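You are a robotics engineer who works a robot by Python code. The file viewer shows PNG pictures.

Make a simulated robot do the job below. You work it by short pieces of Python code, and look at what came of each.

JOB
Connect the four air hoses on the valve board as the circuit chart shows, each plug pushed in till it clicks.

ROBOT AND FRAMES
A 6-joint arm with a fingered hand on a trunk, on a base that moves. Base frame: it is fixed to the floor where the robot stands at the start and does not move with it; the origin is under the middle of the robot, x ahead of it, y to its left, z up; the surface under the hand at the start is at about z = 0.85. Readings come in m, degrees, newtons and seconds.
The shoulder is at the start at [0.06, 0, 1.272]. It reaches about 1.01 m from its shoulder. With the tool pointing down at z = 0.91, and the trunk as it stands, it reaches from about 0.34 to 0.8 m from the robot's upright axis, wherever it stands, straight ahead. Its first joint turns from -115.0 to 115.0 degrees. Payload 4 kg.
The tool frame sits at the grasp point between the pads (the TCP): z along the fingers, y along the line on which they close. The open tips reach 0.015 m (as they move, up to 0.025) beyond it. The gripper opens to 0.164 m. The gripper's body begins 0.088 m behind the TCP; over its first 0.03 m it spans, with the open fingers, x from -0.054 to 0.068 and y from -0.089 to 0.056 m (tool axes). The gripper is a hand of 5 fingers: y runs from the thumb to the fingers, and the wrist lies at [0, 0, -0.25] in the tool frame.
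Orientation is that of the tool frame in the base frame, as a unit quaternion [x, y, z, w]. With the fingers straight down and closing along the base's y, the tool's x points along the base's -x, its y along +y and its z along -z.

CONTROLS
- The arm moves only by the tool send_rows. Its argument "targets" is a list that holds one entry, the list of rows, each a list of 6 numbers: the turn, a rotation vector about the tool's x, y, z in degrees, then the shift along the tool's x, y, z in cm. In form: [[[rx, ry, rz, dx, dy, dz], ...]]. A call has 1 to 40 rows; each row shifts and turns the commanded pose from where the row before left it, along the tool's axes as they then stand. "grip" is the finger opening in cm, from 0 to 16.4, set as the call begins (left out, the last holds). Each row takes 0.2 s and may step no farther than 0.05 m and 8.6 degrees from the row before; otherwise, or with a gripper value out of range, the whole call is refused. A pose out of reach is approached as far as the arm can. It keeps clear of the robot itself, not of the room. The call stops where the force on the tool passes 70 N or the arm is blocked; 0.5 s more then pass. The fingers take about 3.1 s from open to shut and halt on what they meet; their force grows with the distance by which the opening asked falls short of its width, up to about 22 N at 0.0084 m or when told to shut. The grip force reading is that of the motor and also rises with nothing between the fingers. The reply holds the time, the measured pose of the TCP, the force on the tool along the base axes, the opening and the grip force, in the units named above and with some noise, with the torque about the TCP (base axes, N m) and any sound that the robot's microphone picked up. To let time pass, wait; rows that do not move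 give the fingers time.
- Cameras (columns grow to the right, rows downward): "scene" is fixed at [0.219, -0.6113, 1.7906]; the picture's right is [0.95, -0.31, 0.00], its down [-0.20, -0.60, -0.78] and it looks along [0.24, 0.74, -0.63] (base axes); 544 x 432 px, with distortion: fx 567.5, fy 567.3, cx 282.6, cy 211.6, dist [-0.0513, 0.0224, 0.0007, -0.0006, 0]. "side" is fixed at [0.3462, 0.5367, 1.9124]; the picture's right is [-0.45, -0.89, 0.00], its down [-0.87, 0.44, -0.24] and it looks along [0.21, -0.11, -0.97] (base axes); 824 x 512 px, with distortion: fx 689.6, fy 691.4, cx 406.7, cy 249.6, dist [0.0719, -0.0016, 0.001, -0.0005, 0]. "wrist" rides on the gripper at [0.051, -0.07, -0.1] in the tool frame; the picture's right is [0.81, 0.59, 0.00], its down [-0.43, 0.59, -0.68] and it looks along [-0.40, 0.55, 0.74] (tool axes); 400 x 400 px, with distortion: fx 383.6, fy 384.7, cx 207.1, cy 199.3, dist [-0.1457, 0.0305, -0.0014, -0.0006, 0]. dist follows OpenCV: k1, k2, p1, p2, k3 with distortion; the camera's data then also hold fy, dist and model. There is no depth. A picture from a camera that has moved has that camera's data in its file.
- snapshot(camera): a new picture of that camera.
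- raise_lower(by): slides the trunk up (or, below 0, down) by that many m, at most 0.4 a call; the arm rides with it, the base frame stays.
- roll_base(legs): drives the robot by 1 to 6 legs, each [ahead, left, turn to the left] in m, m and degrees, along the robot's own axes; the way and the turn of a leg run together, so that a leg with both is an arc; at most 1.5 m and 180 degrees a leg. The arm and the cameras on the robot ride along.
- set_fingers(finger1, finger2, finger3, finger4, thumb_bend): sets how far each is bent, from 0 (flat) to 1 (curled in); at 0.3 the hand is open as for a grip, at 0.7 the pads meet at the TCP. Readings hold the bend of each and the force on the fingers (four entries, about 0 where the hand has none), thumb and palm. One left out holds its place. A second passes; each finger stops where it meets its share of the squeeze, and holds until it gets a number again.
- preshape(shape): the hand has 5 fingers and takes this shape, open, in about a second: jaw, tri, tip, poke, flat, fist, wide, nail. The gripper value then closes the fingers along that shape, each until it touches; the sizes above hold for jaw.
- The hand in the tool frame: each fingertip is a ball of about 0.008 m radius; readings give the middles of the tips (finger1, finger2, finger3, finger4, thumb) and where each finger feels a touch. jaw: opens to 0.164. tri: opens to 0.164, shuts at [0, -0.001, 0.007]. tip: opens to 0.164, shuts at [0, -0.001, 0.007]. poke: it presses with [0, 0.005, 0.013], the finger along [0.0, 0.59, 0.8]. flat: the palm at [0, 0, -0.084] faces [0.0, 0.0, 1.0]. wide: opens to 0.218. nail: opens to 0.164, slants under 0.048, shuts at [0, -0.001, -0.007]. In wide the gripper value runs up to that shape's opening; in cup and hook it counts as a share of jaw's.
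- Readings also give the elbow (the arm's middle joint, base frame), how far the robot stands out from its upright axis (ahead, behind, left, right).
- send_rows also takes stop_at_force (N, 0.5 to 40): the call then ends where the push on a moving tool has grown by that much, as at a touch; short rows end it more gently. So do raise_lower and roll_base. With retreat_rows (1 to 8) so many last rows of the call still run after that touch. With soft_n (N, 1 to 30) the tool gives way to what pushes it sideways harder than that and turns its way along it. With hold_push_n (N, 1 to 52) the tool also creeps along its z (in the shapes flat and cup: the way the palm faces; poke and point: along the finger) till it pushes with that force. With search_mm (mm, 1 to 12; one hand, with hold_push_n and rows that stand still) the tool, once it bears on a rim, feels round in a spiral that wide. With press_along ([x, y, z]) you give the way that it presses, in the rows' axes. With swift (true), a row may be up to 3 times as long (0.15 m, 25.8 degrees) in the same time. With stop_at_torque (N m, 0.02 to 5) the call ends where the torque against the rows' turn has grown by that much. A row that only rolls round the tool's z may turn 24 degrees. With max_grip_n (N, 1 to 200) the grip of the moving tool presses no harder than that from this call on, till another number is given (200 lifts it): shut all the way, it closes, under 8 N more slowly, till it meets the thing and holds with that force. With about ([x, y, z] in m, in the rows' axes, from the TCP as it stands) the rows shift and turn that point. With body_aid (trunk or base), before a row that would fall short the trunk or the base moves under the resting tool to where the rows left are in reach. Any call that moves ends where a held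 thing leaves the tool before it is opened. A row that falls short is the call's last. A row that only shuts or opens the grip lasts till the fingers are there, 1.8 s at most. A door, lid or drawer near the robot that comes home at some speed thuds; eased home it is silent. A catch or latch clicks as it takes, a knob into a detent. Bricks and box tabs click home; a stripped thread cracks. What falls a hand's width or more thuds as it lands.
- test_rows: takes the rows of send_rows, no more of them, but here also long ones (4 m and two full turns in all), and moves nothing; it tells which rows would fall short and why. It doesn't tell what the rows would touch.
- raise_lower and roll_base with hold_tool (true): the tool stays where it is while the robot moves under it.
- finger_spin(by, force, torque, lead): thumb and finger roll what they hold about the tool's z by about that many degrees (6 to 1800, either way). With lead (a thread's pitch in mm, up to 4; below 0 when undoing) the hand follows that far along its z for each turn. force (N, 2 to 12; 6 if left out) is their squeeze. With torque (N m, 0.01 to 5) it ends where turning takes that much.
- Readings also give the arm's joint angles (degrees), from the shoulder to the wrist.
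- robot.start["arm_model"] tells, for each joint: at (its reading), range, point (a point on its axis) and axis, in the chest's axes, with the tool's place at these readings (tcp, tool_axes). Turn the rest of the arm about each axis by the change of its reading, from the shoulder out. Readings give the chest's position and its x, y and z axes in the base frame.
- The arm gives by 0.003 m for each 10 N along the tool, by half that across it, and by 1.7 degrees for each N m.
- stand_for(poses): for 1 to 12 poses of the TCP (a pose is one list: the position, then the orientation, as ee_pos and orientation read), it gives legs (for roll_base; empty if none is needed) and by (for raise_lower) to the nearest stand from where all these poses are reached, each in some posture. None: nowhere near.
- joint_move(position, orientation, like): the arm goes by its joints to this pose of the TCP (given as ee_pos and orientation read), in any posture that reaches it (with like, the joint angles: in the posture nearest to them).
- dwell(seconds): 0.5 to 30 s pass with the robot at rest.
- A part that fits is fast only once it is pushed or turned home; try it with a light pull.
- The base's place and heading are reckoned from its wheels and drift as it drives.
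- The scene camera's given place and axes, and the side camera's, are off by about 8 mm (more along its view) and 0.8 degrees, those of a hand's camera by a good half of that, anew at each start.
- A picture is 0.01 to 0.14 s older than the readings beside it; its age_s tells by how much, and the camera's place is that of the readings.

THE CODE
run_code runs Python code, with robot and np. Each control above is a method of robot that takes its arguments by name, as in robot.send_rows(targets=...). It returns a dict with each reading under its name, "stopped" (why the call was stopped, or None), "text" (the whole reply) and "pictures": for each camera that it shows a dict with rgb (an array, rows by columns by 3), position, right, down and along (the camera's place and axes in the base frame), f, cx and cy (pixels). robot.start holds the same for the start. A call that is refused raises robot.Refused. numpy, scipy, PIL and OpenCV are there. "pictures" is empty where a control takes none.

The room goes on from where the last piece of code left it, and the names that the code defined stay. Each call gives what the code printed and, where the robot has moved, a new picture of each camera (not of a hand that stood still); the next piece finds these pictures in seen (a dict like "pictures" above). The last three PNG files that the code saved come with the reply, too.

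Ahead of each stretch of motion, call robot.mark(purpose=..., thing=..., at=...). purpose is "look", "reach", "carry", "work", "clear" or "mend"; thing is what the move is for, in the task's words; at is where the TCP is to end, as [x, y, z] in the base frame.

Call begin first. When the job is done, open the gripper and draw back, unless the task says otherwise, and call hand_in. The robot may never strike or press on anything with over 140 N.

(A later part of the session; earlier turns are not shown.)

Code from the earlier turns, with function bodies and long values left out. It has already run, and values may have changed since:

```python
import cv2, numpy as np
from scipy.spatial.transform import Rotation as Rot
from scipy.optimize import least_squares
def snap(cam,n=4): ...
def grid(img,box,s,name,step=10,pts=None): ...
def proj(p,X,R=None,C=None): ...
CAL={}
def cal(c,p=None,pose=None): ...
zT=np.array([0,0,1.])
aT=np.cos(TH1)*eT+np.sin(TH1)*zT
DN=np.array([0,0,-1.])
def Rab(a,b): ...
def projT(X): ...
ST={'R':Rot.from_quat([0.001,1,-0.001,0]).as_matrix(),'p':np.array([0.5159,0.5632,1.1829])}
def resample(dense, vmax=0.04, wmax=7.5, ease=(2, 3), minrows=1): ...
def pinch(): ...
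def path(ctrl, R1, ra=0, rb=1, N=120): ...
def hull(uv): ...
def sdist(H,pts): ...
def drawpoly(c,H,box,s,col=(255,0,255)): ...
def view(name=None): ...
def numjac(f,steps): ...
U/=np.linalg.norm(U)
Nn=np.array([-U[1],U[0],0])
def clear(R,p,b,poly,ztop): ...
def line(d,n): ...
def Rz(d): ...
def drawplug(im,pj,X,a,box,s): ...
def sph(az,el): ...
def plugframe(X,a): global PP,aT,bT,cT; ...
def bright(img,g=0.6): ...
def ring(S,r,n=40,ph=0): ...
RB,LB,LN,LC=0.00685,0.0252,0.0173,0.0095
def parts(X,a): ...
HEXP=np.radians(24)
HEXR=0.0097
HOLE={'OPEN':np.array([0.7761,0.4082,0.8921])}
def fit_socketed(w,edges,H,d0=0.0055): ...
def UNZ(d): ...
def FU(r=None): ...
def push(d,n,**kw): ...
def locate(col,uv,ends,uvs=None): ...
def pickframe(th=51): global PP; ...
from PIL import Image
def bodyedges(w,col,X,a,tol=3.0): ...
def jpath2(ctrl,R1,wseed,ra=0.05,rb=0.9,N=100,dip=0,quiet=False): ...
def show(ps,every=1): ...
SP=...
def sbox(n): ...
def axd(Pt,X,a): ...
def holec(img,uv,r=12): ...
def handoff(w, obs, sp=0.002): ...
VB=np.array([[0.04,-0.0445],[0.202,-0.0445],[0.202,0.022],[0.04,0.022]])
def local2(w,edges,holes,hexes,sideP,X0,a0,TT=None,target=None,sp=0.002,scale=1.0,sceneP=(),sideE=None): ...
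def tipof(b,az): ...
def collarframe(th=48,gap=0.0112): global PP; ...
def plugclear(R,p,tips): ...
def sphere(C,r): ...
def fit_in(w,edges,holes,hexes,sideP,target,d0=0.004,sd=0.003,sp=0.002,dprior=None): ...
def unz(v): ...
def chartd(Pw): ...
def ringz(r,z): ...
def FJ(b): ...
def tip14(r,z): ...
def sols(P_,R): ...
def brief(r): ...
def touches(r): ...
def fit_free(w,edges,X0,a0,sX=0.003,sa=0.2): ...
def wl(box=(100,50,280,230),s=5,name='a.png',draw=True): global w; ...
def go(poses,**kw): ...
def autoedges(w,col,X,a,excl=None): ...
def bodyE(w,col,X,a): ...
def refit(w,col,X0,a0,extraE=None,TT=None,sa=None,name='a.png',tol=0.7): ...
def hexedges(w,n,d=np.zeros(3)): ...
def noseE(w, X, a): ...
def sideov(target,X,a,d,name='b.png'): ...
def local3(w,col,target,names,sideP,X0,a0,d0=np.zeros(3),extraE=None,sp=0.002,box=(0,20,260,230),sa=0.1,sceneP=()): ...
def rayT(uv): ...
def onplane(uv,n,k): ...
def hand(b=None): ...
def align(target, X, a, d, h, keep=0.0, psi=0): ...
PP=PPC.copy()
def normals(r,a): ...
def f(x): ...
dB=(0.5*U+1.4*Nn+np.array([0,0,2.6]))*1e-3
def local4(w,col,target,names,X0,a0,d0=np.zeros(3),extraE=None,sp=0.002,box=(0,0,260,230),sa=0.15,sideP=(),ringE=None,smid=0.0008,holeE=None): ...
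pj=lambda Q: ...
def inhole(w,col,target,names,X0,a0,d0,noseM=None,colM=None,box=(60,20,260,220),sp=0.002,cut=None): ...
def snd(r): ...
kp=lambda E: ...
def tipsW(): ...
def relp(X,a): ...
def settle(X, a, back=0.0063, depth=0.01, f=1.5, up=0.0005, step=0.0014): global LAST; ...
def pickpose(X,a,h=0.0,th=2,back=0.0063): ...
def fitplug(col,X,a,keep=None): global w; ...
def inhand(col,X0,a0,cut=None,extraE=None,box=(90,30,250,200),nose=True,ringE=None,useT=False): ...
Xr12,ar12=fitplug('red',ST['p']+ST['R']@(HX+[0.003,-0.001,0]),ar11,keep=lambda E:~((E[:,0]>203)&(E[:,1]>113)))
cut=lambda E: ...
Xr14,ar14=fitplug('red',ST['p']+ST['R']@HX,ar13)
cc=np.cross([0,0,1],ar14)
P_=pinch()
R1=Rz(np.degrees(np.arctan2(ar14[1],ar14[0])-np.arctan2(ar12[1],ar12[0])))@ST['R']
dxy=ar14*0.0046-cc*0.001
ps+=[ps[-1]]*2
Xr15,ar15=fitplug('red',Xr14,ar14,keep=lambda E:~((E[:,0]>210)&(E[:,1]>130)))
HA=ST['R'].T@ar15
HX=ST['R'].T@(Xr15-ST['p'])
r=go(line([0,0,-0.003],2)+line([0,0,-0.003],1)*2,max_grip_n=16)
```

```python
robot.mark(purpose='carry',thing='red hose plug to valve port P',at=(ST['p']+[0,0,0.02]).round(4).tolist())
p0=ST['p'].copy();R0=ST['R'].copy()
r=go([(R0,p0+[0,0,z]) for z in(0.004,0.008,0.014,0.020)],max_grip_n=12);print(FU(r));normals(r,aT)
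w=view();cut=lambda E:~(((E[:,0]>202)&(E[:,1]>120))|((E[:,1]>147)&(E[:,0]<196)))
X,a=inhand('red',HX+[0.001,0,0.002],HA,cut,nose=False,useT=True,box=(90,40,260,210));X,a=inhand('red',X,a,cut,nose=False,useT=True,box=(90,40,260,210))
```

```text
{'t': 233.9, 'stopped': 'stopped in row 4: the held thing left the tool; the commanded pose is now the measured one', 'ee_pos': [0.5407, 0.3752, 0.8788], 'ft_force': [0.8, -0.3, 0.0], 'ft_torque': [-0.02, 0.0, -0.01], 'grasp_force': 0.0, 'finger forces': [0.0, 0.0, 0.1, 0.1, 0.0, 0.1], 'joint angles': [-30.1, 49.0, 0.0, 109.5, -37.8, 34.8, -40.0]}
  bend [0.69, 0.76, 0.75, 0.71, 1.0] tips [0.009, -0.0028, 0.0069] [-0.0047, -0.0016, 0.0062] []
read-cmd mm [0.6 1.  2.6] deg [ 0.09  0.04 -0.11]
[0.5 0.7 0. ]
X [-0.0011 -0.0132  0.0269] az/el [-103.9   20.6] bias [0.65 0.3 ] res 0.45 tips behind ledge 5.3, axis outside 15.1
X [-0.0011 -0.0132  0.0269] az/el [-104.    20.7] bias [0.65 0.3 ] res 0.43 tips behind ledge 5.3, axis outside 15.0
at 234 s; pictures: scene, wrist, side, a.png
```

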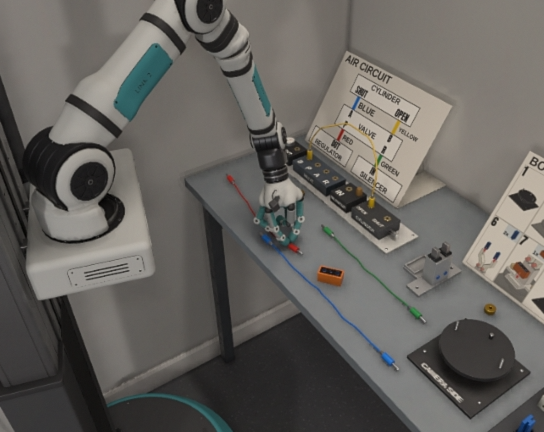

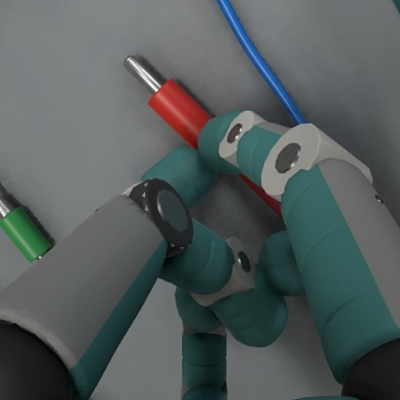

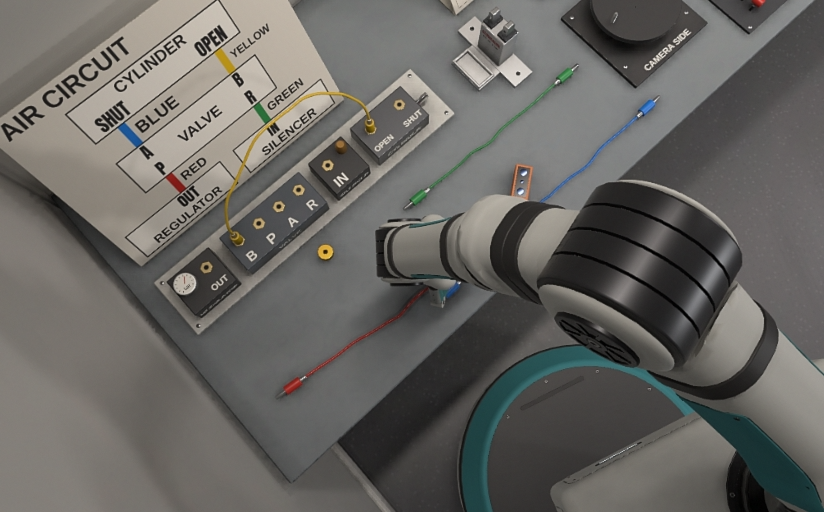

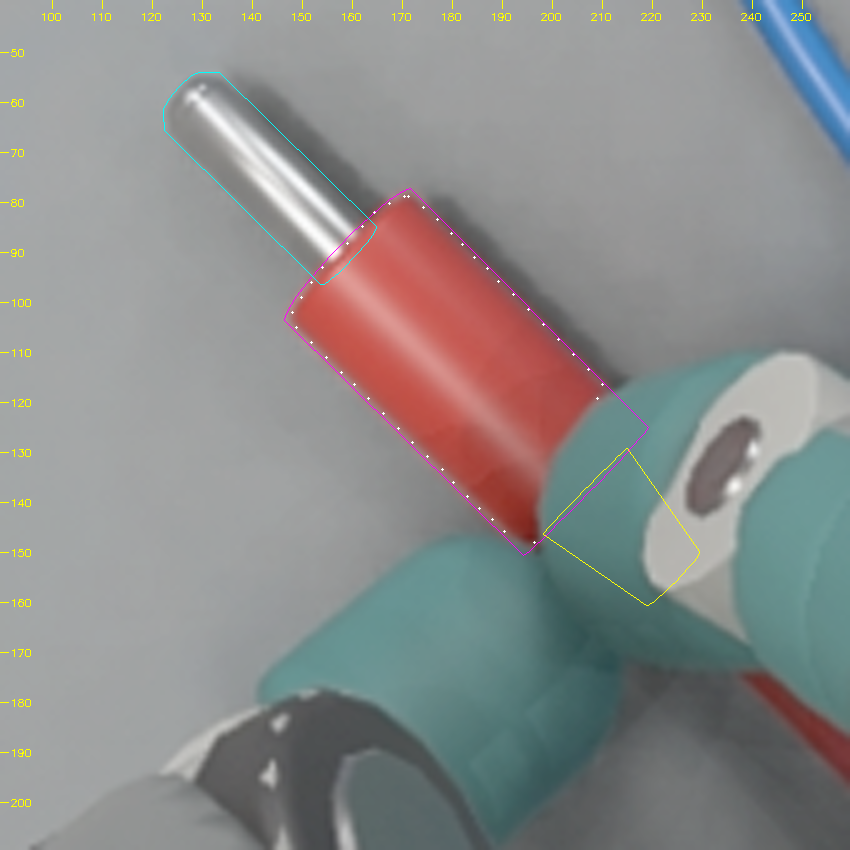

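```python
robot.mark(purpose='mend',thing='red hose plug (right end): take its body lightly',at=(ST['p']+[0,0,-0.012]).round(4).tolist())
Xg=ST['p']+ST['R']@X;ag=ST['R']@a;ag[2]=0;ag/=np.linalg.norm(ag)
r=robot.set_fingers(finger1=0.645,finger4=0.645);LAST=r;brief(r)
Xr16,ar16=fitplug('red',Xg,ag,keep=lambda E:~((E[:,0]>212)&(E[:,1]>112)))
P1,R1=pickpose(Xr16.copy(),ar16,0.005,th=22,back=-0.004)
ps=resample(path([P1+[0,0,0.004],P1],R1),vmax=0.006,wmax=6,ease=(1,1));show(ps)
r=go(ps,max_grip_n=9);print(FU(r))
Xr17,ar17=fitplug('red',Xr16,ar16,keep=lambda E:~((E[:,0]>213)&(E[:,1]>130)))
```

```text
{'t': 235.1, 'ee_pos': [0.5407, 0.3752, 0.8788], 'ft_force': [0.5, 0.3, -0.6], 'mean force': [0.22, -0.34, -0.03], 'ft_torque': [-0.02, -0.02, 0.01], 'grasp_force': 0.0, 'finger forces': [0.0, 0.1, 0.0, 0.0, 0.0, 0.0], 'joint angles': [-30.1, 49.0, 0.0, 109.5, -37.8, 34.8, -40.0]}
  bend [0.65, 0.76, 0.75, 0.67, 1.0] tips [0.0178, -0.0059, 0.0067] [-0.0133, -0.0053, 0.0079] []
fit [0.5471 0.3543 0.857 ] head -63.1 res 0.62 165
fit [0.5475 0.3544 0.8558] head -63.2 res 0.57 165
fit [0.5467 0.3542 0.8583] head -63.1 res 0.71 165
f1 behind ledge 5.2 side -15.0 z 25.1
f4 behind ledge -1.9 side 15.2 z 23.2
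PP behind ledge 3.6 side 2.9 z 23.4
plug z 0.8583
0 [ 0.303 -0.236] 0.872 a [ 1.   -0.02 -0.  ] z [ 0.37 -0.02 -0.93] 0.015 [-30.  49. 110. -39.  34. -40.]
1 [ 0.306 -0.236] 0.868 a [ 1.    0.05 -0.  ] z [ 0.37  0.01 -0.93] 0.012 [-30.  49. 111. -44.  32. -40.]
2 [ 0.309 -0.237] 0.865 a [ 0.99  0.14 -0.  ] z [ 0.37  0.05 -0.93] 0.008 [-30.  49. 113. -49.  30. -39.]
3 [ 0.309 -0.237] 0.863 a [ 0.98  0.18 -0.  ] z [ 0.37  0.07 -0.93] 0.007 [-30.  49. 114. -52.  28. -38.]
{'t': 236.4, 'ee_pos': [0.5402, 0.3669, 0.8678], 'ft_force': [-0.2, 1.0, -1.0], 'ft_torque': [-0.01, -0.03, 0.0], 'grasp_force': 0.0, 'finger forces': [0.1, 0.0, 0.1, 0.1, 0.0, 0.0], 'joint angles': [-29.8, 48.7, 0.0, 114.2, -51.8, 28.1, -38.8]}
  bend [0.64, 0.76, 0.75, 0.64, 1.0] tips [0.0187, -0.0074, 0.0074] [-0.0188, -0.0063, 0.007] []
read-cmd mm [-0.1  0.2 -0.6] deg [0.08 0.36 0.23]
[-1.   0.1 -1. ]
fit [0.5468 0.3537 0.857 ] head -62.3 res 0.27 149
fit [0.5472 0.3539 0.856 ] head -62.4 res 0.23 149
fit [0.5463 0.3534 0.8585] head -62.1 res 0.48 149
f1 behind ledge -7.4 side -17.9 z 14.3
f4 behind ledge -6.8 side 19.6 z 14.2
PP behind ledge -3.5 side 0.8 z 13.0
plug z 0.8585
at 236 s; pictures: scene, wrist, side, a.png
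```

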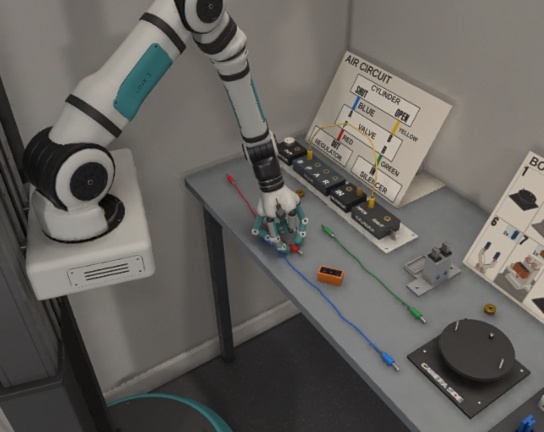

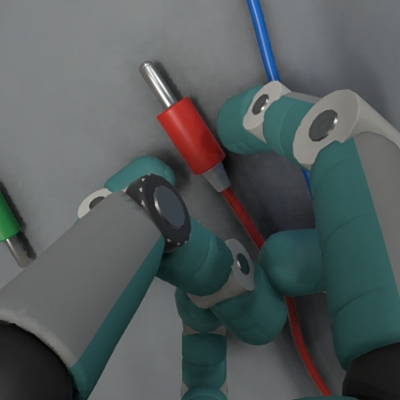

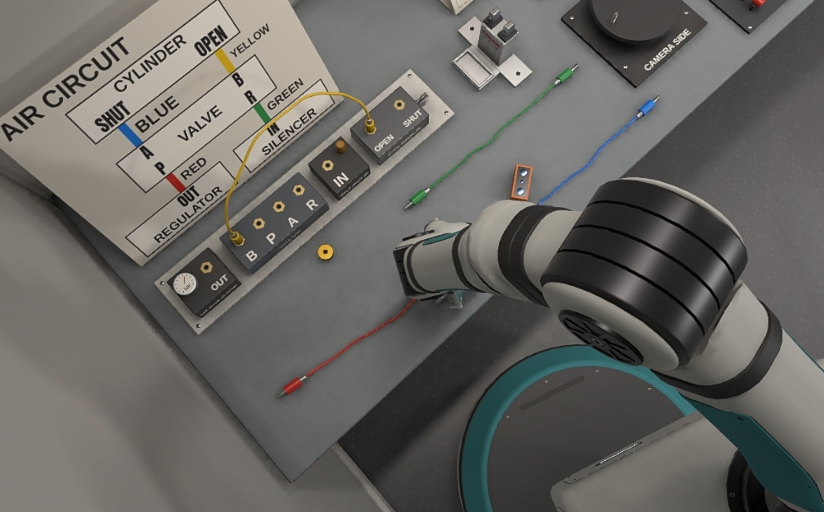

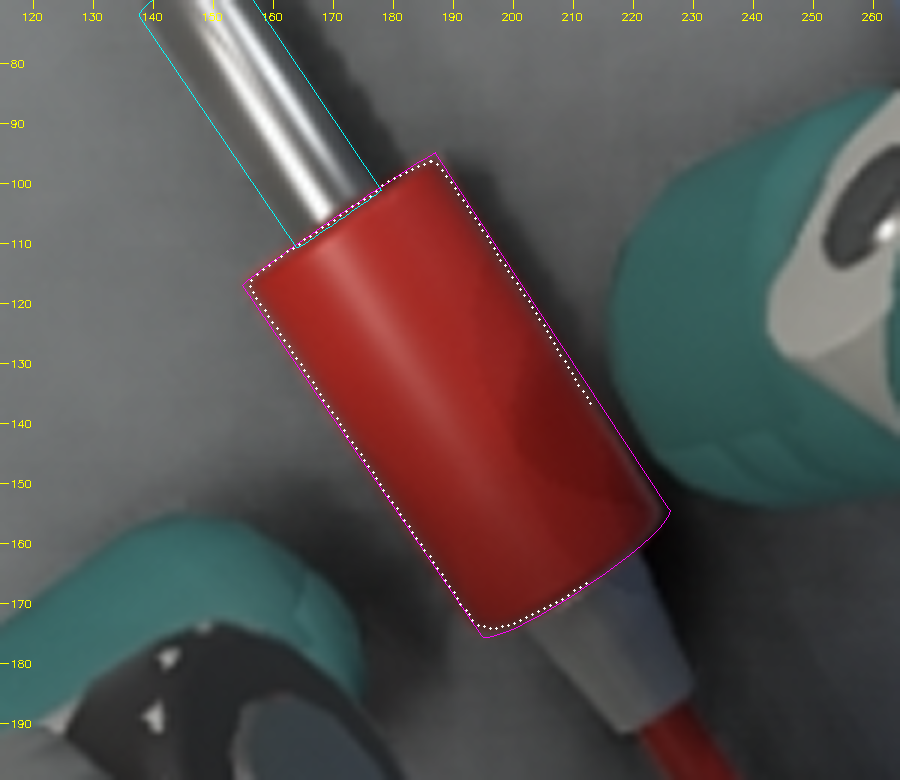

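```python
cc=np.cross([0,0,1],ar17)
r=go(line(np.array([0,0,-0.002])-cc*0.0007,1)*2);print(FU(r));normals(r,aT)
if max(r['finger forces'])<0.3:
    r=robot.set_fingers(finger1=0.72,finger4=0.72);LAST=r;brief(r);print(FU(r));normals(r,aT)
HA=ST['R'].T@ar17;HX=ST['R'].T@(Xr17-ST['p']);wl((100,50,270,220),5)
```

```text
{'t': 237.2, 'ee_pos': [0.5396, 0.3672, 0.8663], 'ft_force': [-0.7, -0.2, 0.4], 'ft_torque': [-0.04, -0.02, -0.02], 'grasp_force': 0.0, 'finger forces': [0.0, 0.0, 0.1, 0.0, 0.0, 0.1], 'joint angles': [-29.9, 48.9, 0.0, 114.1, -51.9, 28.0, -38.6]}
  bend [0.64, 0.76, 0.75, 0.64, 1.0] tips [0.0187, -0.0074, 0.0074] [-0.0188, -0.0063, 0.007] []
read-cmd mm [-0.1  0.8 -0.1] deg [0.08 0.36 0.23]
[-0.  -0.7  0.4]
{'t': 238.5, 'ee_pos': [0.5396, 0.3673, 0.8667], 'ft_force': [-0.3, -1.4, 1.2], 'mean force': [-0.05, 0.09, 0.25], 'ft_torque': [0.0, -0.02, -0.03], 'grasp_force': 1.8, 'finger forces': [1.4, 0.0, 0.1, 1.5, 0.0, 0.0], 'joint angles': [-29.9, 48.8, 0.0, 114.1, -51.9, 28.1, -38.6]}
  bend [0.66, 0.76, 0.75, 0.67, 1.0] tips [0.013, -0.0048, 0.0077] [-0.0134, -0.004, 0.008] [('touch', [[0.0074, -0.0043, 0.0097], None, None, [-0.0059, -0.0034, 0.0102], None])]
[-0.1 -0.   0.2]
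  f1 force 1.4 touch-tip (a,b,c) mm [0.3 2.  5.6]
  f4 force 1.5 touch-tip (a,b,c) mm [ 0.3  2.3 -7.5]
at 238 s; pictures: scene, wrist, side, a.png
```

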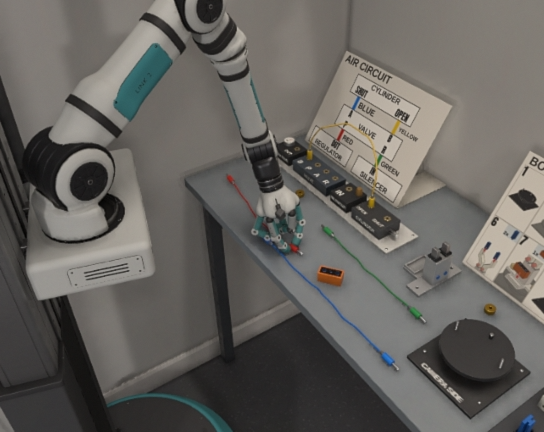

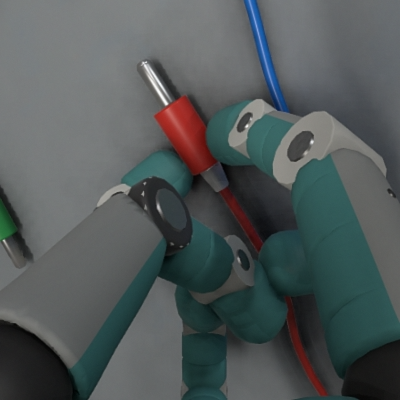

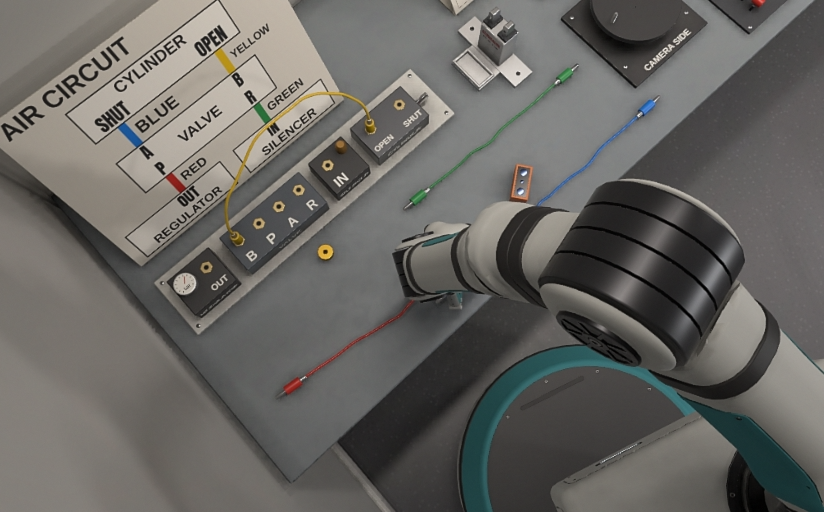

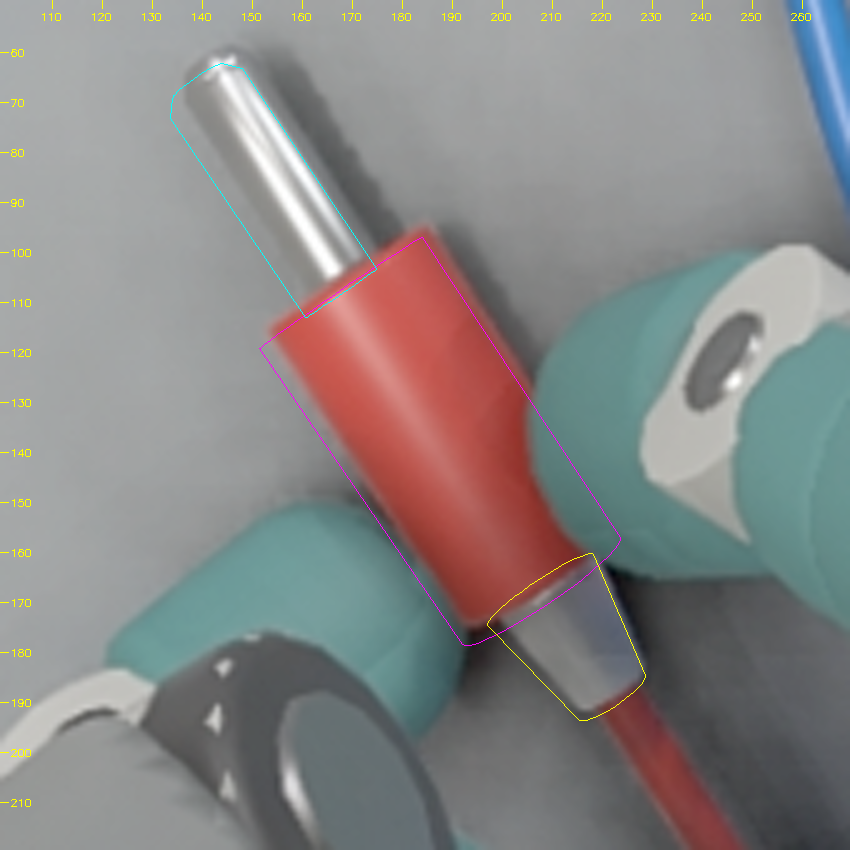

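```python
robot.mark(purpose='carry',thing='red hose plug to valve port P',at=(ST['p']+[0,0,0.022]).round(4).tolist())
p0=ST['p'].copy();R0=ST['R'].copy()
r=go([(R0,p0+[0,0,z]) for z in(0.004,0.012,0.022)]);print(FU(r));normals(r,aT)
w=view();cutB=lambda E:~(((E[:,0]>203)&(E[:,1]>120)&(E[:,1]<161))|((E[:,1]>158)&(E[:,0]<194)))
X,a=inhand('red',HX+[0.0005,0,0.001],HA,cutB,nose=False,useT=True,box=(100,50,270,220));X,a=inhand('red',X,a,cutB,nose=False,useT=True,box=(100,50,270,220))
```

```text
{'t': 239.5, 'ee_pos': [0.5399, 0.3672, 0.8875], 'ft_force': [0.1, 0.5, 0.6], 'ft_torque': [-0.03, 0.03, -0.03], 'grasp_force': 1.3, 'finger forces': [1.5, 0.0, 0.0, 1.5, 0.0, 0.0], 'joint angles': [-29.8, 45.6, 0.0, 115.5, -49.3, 29.2, -41.7]}
  bend [0.67, 0.76, 0.75, 0.67, 1.0] tips [0.0129, -0.0027, 0.0081] [-0.0126, -0.0027, 0.0079] [('touch', [[0.0064, -0.0019, 0.0108], None, None, [-0.0071, -0.0022, 0.0097], None])]
read-cmd mm [ 0.2  0.8 -0.9] deg [0.14 0.21 0.  ]
[-0.5  0.2  0.6]
  f1 force 1.5 touch-tip (a,b,c) mm [0.3 2.8 6.5]
  f4 force 1.5 touch-tip (a,b,c) mm [ 0.2  1.9 -5.5]
X [ 0.0005 -0.0097  0.0141] az/el [-89.3  20.8] bias [0.79 0.3 ] res 0.33 tips behind ledge -3.9, axis outside 3.2
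X [ 0.0005 -0.0097  0.0141] az/el [-89.3  20.8] bias [0.79 0.3 ] res 0.32 tips behind ledge -3.9, axis outside 3.2
at 239 s; pictures: scene, wrist, side, a.png
```

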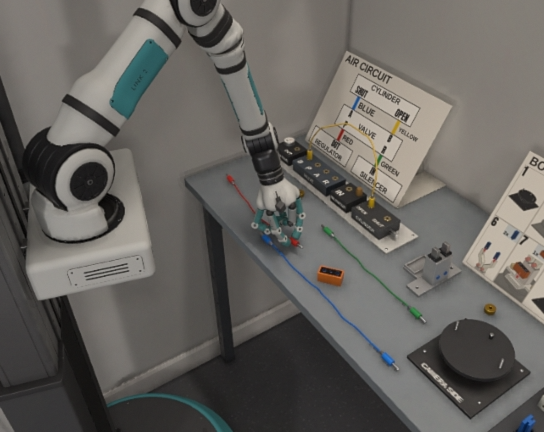

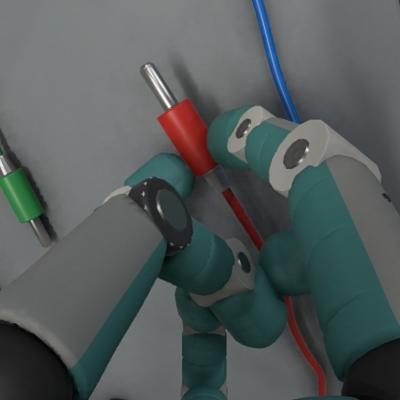

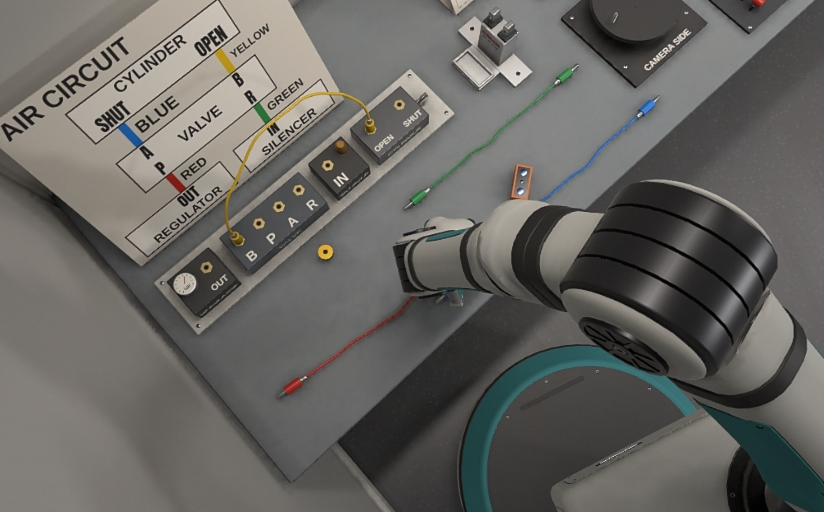

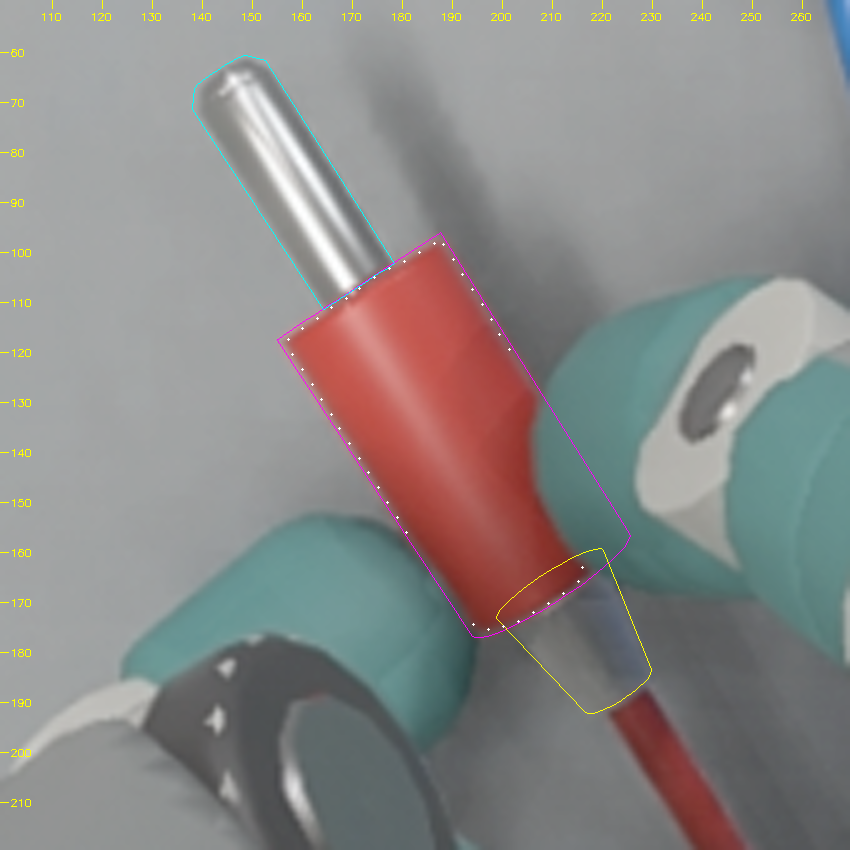

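```python
HX,HA=X,a
def plan_to(target,psi,h=0.008,d=None,c1=None,c2=None,seed=None,vmax=0.035,wmax=7.0,ra=0.08,rb=0.88):
    plugframe(HX+HA*(LB/2+LN),HA);R1=Rab(DN,Rz(psi)@Nn);tg=HOLE[target]+(dB if d is None else d)+[0,0,h]
    so=sols(tg,R1);print(so)
    seed=seed or [q for q in so if q[4]<0 and abs(q[3])<100][0][3:]
    p=pinch();c1=p+[0,0,0.08] if c1 is None else c1;c2=tg+[0,0,0.06]-0.03*Nn if c2 is None else c2
    dense=jpath2([c1,c2,tg],R1,seed,ra=ra,rb=rb);ps=resample(dense,vmax=vmax,wmax=wmax);show(ps)
    print('cam z',[round(float((p_+R_@CAL['Cm'])[2]),3) for R_,p_ in ps[::2]],'VB',[min(clear(R_,p_,0.7,VB,0.892).values()) for R_,p_ in ps[::2]])
    return ps
ps=plan_to('P',15)
```

```text
[[-34, 61, 103, 4, -52, -2]]
q0 [-30.  46. 115. -50.  30. -41.] q1 [-35.  61. 102.   4. -52.  -2.] turn 119.0 direct 118.0
0 [ 0.346 -0.23 ] 0.891 a [0.98 0.18 0.02] z [ 0.36  0.08 -0.93] 0.038 [-30.  44. 116. -50.  30. -41.]
1 [ 0.339 -0.225] 0.903 a [ 0.99  0.15 -0.01] z [ 0.33  0.11 -0.94] 0.05 [-30.  42. 117. -49.  28. -40.]
2 [ 0.33  -0.217] 0.912 a [ 0.99  0.09 -0.08] z [ 0.27  0.15 -0.95] 0.061 [-29.  39. 118. -46.  24. -39.]
3 [ 0.321 -0.209] 0.919 a [ 0.99  0.03 -0.15] z [ 0.21  0.19 -0.96] 0.07 [-28.  37. 119. -44.  20. -37.]
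4 [ 0.31 -0.2 ] 0.925 a [ 0.97 -0.03 -0.23] z [ 0.14  0.23 -0.96] 0.077 [-27.  36. 120. -41.  17. -35.]
5 [ 0.299 -0.191] 0.929 a [ 0.95 -0.08 -0.31] z [ 0.08  0.28 -0.96] 0.084 [-27.  35. 120. -38.  12. -33.]
6 [ 0.288 -0.181] 0.933 a [ 0.91 -0.12 -0.39] z [ 0.03  0.33 -0.94] 0.09 [-26.  34. 121. -36.   8. -31.]
7 [ 0.276 -0.171] 0.937 a [ 0.87 -0.16 -0.47] z [-0.02  0.38 -0.93] 0.096 [-26.  34. 121. -33.   4. -29.]
8 [ 0.263 -0.16 ] 0.939 a [ 0.81 -0.19 -0.55] z [-0.07  0.43 -0.9 ] 0.101 [-25.  33. 121. -29.  -1. -27.]
9 [ 0.25  -0.148] 0.941 a [ 0.75 -0.22 -0.63] z [-0.12  0.48 -0.87] 0.106 [-25.  34. 122. -27.  -5. -24.]
10 [ 0.236 -0.136] 0.943 a [ 0.68 -0.23 -0.7 ] z [-0.16  0.53 -0.83] 0.11 [-25.  35. 121. -24. -10. -22.]
11 [ 0.222 -0.124] 0.944 a [ 0.6  -0.24 -0.77] z [-0.19  0.58 -0.79] 0.113 [-26.  36. 121. -20. -15. -20.]
12 [ 0.207 -0.11 ] 0.944 a [ 0.51 -0.23 -0.82] z [-0.21  0.63 -0.74] 0.115 [-26.  37. 121. -17. -20. -17.]
13 [ 0.191 -0.096] 0.944 a [ 0.43 -0.22 -0.88] z [-0.23  0.68 -0.69] 0.117 [-27.  39. 120. -14. -25. -15.]
14 [ 0.175 -0.082] 0.942 a [ 0.33 -0.2  -0.92] z [-0.25  0.73 -0.63] 0.109 [-28.  42. 119. -10. -31. -12.]
15 [ 0.158 -0.066] 0.94 a [ 0.24 -0.16 -0.96] z [-0.25  0.78 -0.57] 0.1 [-30.  45. 117.  -6. -37.  -9.]
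16 [ 0.141 -0.049] 0.936 a [ 0.15 -0.12 -0.98] z [-0.25  0.83 -0.5 ] 0.089 [-31.  48. 114.  -2. -42.  -7.]
17 [ 0.124 -0.031] 0.929 a [ 0.06 -0.06 -1.  ] z [-0.24  0.87 -0.42] 0.076 [-33.  53. 111.   1. -48.  -4.]
18 [ 0.111 -0.015] 0.92 a [ 0.   -0.01 -1.  ] z [-0.24  0.9  -0.37] 0.062 [-34.  57. 107.   4. -52.  -2.]
19 [ 0.103 -0.004] 0.91 a [ 0. -0. -1.] z [-0.24  0.9  -0.36] 0.05 [-35.  59. 104.   4. -52.  -2.]
20 [0.102 0.001] 0.903 a [-0.  0. -1.] z [-0.24  0.9  -0.36] 0.042 [-35.  61. 102.   4. -52.  -2.]
cam z [1.018, 1.034, 1.038, 1.035, 1.028, 1.018, 1.005, 0.989, 0.968, 0.938, 0.919] VB [160.6, 151.9, 147.1, 140.3, 122.3, 106.8, 94.9, 83.8, 72.3, 57.1, 36.7]
at 239 s; pictures: none, as the robot has not moved
```

```python
robot.mark(purpose='carry',thing='red hose plug to valve port P',at=ps[-1][1].round(4).tolist())
r=go(ps);normals(r,HA)
w=view();wl((40,0,280,240),4)
```

```text
{'t': 244.4, 'ee_pos': [0.7039, 0.622, 0.9446], 'ft_force': [-0.2, -0.1, -0.3], 'ft_torque': [-0.03, -0.01, 0.02], 'grasp_force': 1.4, 'finger forces': [1.5, 0.0, 0.0, 1.4, 0.1, 0.1], 'joint angles': [-34.7, 60.3, 0.0, 103.0, 4.0, -52.3, -1.9]}
  bend [0.67, 0.76, 0.75, 0.67, 1.0] tips [0.0116, -0.0025, 0.0082] [-0.0131, -0.0023, 0.0084] [('touch', [[0.006, -0.0021, 0.0105], None, None, [-0.0065, -0.0017, 0.0101], None])]
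read-cmd mm [-0.8  0.1 -2. ] deg [-0.15  0.31 -0.07]
  f1 force 1.5 touch-tip (a,b,c) mm [0.4 2.3 5.6]
  f4 force 1.4 touch-tip (a,b,c) mm [ 0.1  1.8 -6.6]
at 244 s; pictures: scene, wrist, side, a.png
```

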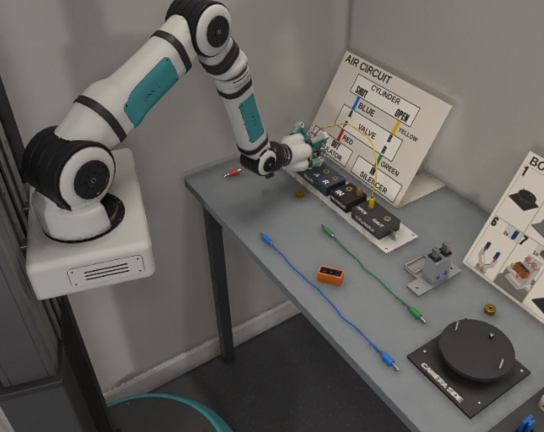

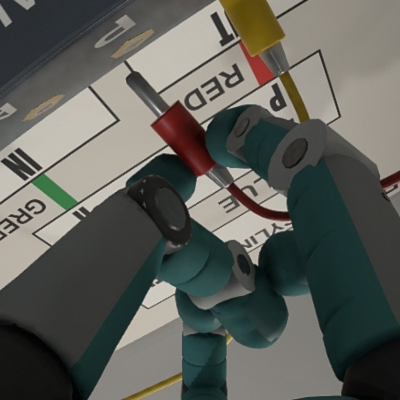

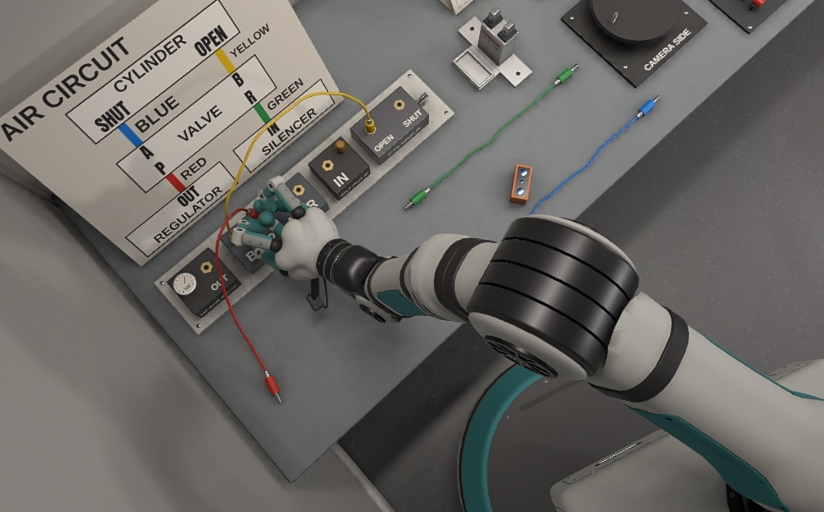

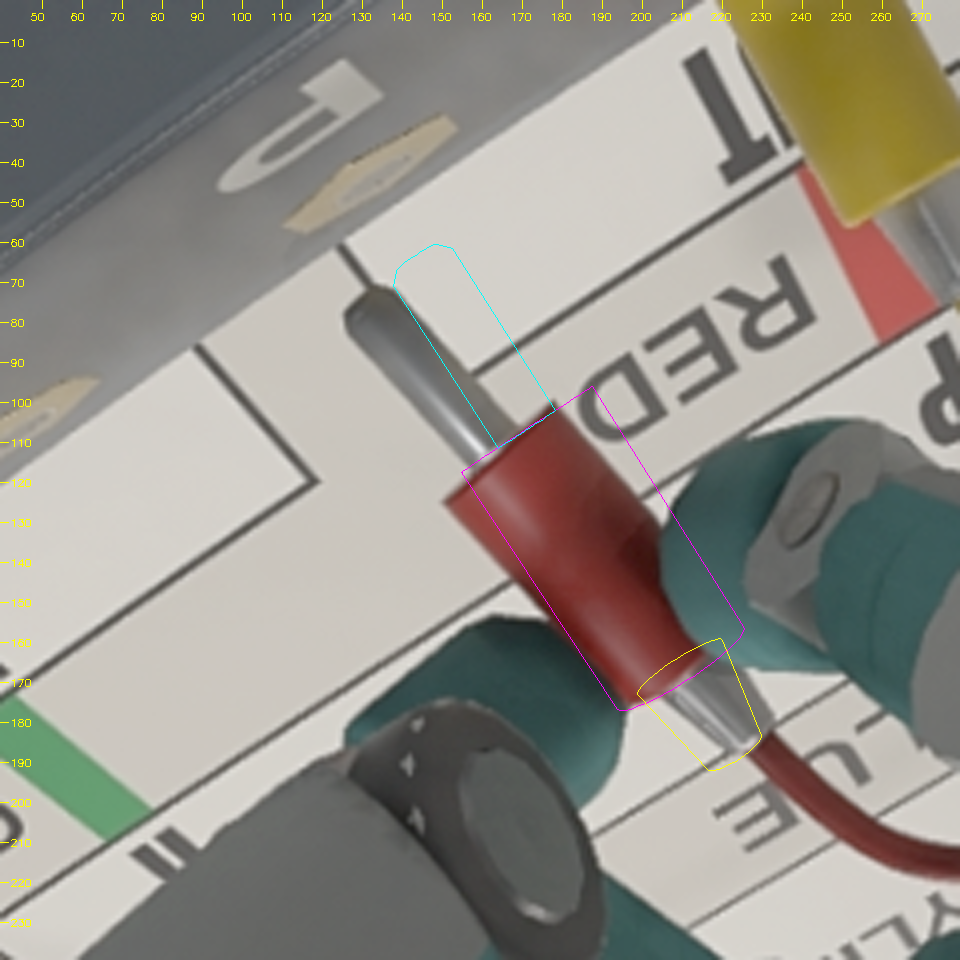

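```python
def local5(w,col,target,names,X0,a0,d0=np.zeros(3),cut=None,extraE=None,sp=0.002,box=(40,0,280,240),sa=0.2,sideP=(),inh=False,nose=True,dl=None):
    Rt,pt=w['est'][0],w['cmd'][1];c=cal('wrist',w,(Rt,pt));sdc=cal('side')
    E=bodyE(w,col,X0,a0);E=E[np.abs(sdist(hull(E),E))<0.7]
    if cut is not None: E=E[cut(E)]
    ed={'body':E[::3]};En=noseE(w,X0,a0) if nose else []
    if len(En): ed['nose']=En
    ed.update({k:np.array(v,float) for k,v in (extraE or {}).items()});HE={n:hexedges(w,n,d0) for n in names};TT=touches(LAST);mid=np.mean(TT,0) if len(TT)==2 else None
    tips=np.array(LAST['fingertips'])[[0,3]].mean(0)
    off=np.array(SP[target])-proj(sdc,HOLE[target])[0];bi={'body':11,'nose':12,'collar':12}
    def f(x):
        X=x[:3];a=sph(x[3],x[4]);d=x[5:8];P_=parts(X,a);Rw=Rot.from_rotvec(x[8:11]).as_matrix()
        r=[(sdist(hull(projT(P_[n])),E)-x[bi[n]])/0.7 for n,E in ed.items()]
        if mid is not None:
            m=mid-X;m=m-a*(m@a);b=zT-a*(a@zT);b/=np.linalg.norm(b)
            r.append([(m@np.cross(a,b))/0.0007,(m@b+(dl or 0))/0.001])
        if inh: m=Rt.T@(HOLE[target]+d-pt)-X;r.append((m-a*(m@a))/0.0004)
        r.append((a-a0)/sa)
        for n,E in HE.items(): r.append((sdist(hull(proj(c,(ring(HOLE[n],HEXR,6,HEXP)-HOLE[target])@Rw.T+HOLE[target]+d)),E)-x[13])/1.0)
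        for kk,uv,sg in sideP: r.append((proj(sdc,pt-d+Rt@(X+a*kk))[0]+off-uv)/sg)
        r.append((d-d0)/sp);r.append(x[8:11]/0.005);r.append((x[11:14]-[0.65,0.3,0])/0.35)
        return np.concatenate(r)
    x0=np.r_[X0,np.arctan2(a0[1],a0[0]),np.arcsin(a0[2]),d0,0,0,0,0.6,0.3,0];stp=[1e-4]*3+[3e-3]*2+[1e-4]*3+[1e-3]*3+[0.1]*3
    s=least_squares(f,x0,x_scale=np.array(stp)*10,loss='soft_l1',f_scale=2.0,jac=numjac(f,stp));x=s.x
    X=x[:3];a=sph(x[3],x[4]);d=x[5:8];tip=pt+Rt@(X+a*(LB/2+LN));aw=Rt@a;e=HOLE[target]+d-tip;b=zT-a*(a@zT);b/=np.linalg.norm(b)
    def g(x): return HOLE[target]+x[5:8]-(pt+Rt@(x[:3]+sph(x[3],x[4])*(LB/2+LN)))
    Jg=np.array([U,Nn,[0,0,1]])@numjac(g,stp)(x);C=np.linalg.inv(s.jac.T@s.jac)
    print('X',X.round(4),'az/el',np.degrees(x[3:5]).round(1),'shift',unz(d),'bias',x[11:].round(2),'res',np.abs(s.fun).mean().round(2),'tips behind ledge %.1f outside %.1f'%(((X-tips)@a-LB/2)*1e3,(X-tips)@b*1e3))
    print('  hole - tip',unz(e),'sd',(np.sqrt(np.diag(Jg@C@Jg.T))*1e3).round(1),'nose dir U,N deg',np.degrees(np.arcsin([aw@U,aw@Nn])).round(1),'sd el',np.degrees(np.sqrt(C[4,4])).round(1))
    im=grid(bright(w['rgb']),box,4,None,10);drawplug(im,projT,X,a,box,4);Rw=Rot.from_rotvec(x[8:11]).as_matrix()
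    for n,E in HE.items(): drawpoly(im,hull(proj(c,(ring(HOLE[n],HEXR,6,HEXP)-HOLE[target])@Rw.T+HOLE[target]+d)),box,4)
    for q in np.concatenate(list(HE.values())+list(ed.values())): cv2.circle(im,tuple(np.round((q-box[:2]+0.5)*4).astype(int).tolist()),1,(255,255,255),-1)
    Image.fromarray(im).save('a.png')
    return X,a,d,e
a0=sph(np.radians(-98),np.radians(21));X0=HX+[-0.0015,0,0]
cutB=lambda E:~(((E[:,0]>201)&(E[:,1]>128)&(E[:,1]<163))|((E[:,1]>156)&(E[:,0]<198)))
X,a,d,e=local5(w,'red','P',['P','A'],X0,a0,dB,cutB,dl=0.0017)
X,a,d,e=local5(w,'red','P',['P','A'],X,a,d,cutB,dl=0.0017)
sv=snap('side');sideov('P',X,a,d)
```

```text
X [-0.0008 -0.0099  0.0137] az/el [-97.6  16.9] shift [-0.   2.8  2.5] bias [ 1.21  0.45 -0.26] res 0.31 tips behind ledge -3.9 outside 3.0
  hole - tip [-6.4  2.4 -8.4] sd [0.3 1.3 0.2] nose dir U,N deg [ 8.6 -1.7] sd el 1.0
X [-0.0008 -0.01    0.0136] az/el [-97.5  16.8] shift [0.  3.1 2.4] bias [ 1.23  0.34 -0.28] res 0.32 tips behind ledge -3.9 outside 2.9
  hole - tip [-6.3  2.8 -8.4] sd [0.3 1.2 0.2] nose dir U,N deg [ 8.5 -1.7] sd el 1.0
at 244 s; pictures: a.png, b.png
```

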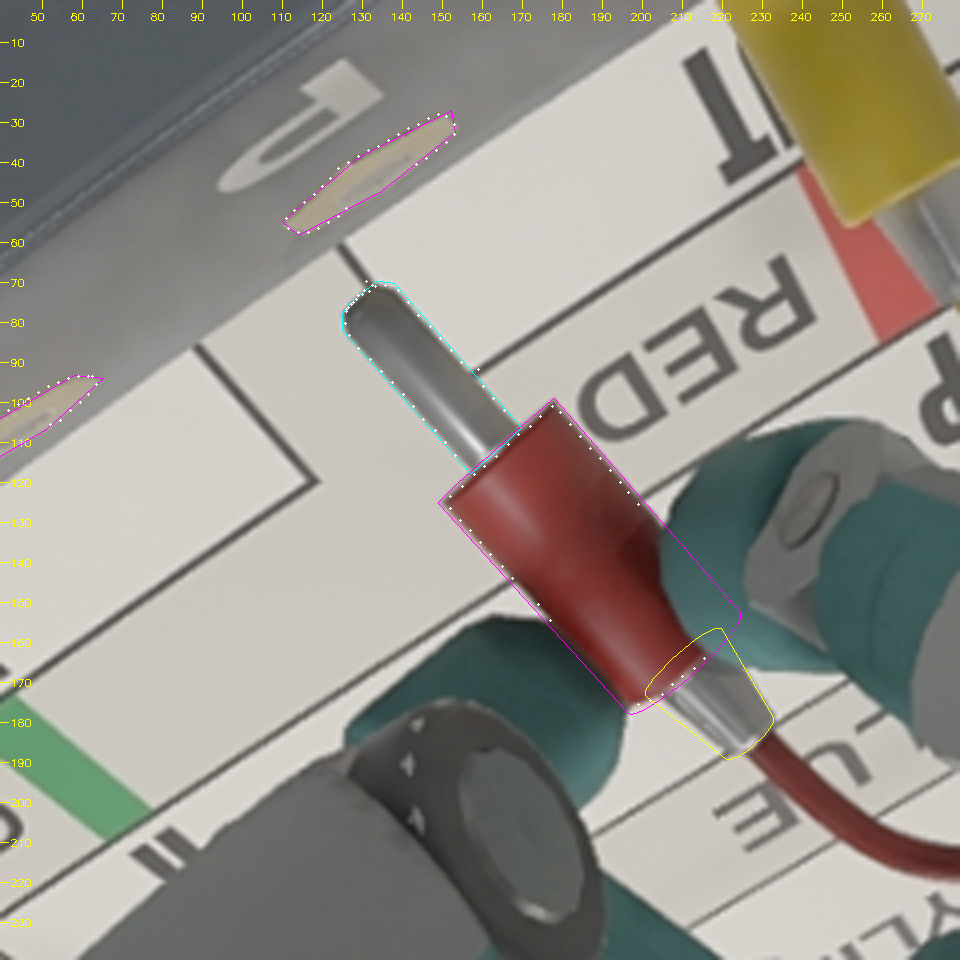

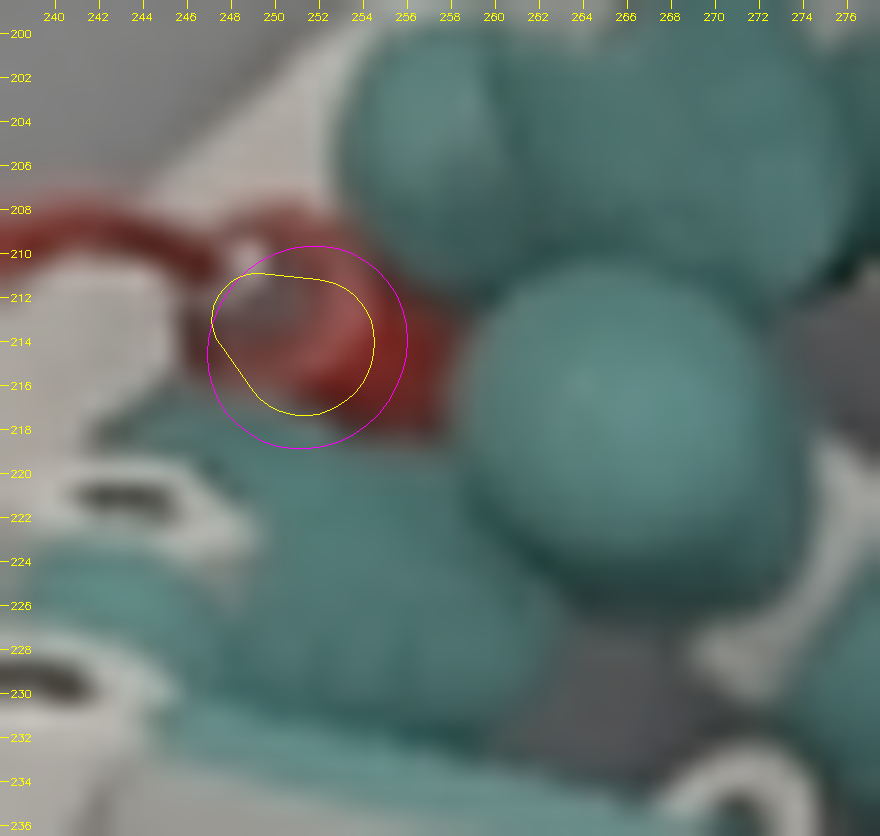

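```python
sP=[(-LB/2,np.array([250.0,212.0]),0.35)]
X,a,d,e=local5(w,'red','P',['P','A'],X,a,dB,cutB,dl=0.0017,sideP=sP)
X,a,d,e=local5(w,'red','P',['P','A'],X,a,dB,cutB,dl=0.0017,sideP=sP)
sideov('P',X,a,d);print(SP['P'],proj(cal('side'),HOLE['P']))
```

```text
X [-0.0009 -0.0098  0.0139] az/el [-97.2  16.2] shift [-0.6  0.1  3. ] bias [ 1.22  0.31 -0.18] res 0.38 tips behind ledge -3.9 outside 3.4
  hole - tip [-6.9 -0.3 -7.9] sd [0.2 1.  0.2] nose dir U,N deg [ 8.5 -2.4] sd el 1.0
X [-0.001  -0.0098  0.014 ] az/el [-97.2  16.2] shift [-0.6  0.1  3. ] bias [ 1.21  0.28 -0.19] res 0.37 tips behind ledge -3.9 outside 3.4
  hole - tip [-6.9 -0.3 -7.9] sd [0.2 1.  0.2] nose dir U,N deg [ 8.5 -2.4] sd el 1.0
(258.5, 223.1) [[258.791  223.0403]]
at 244 s; pictures: a.png, b.png
```

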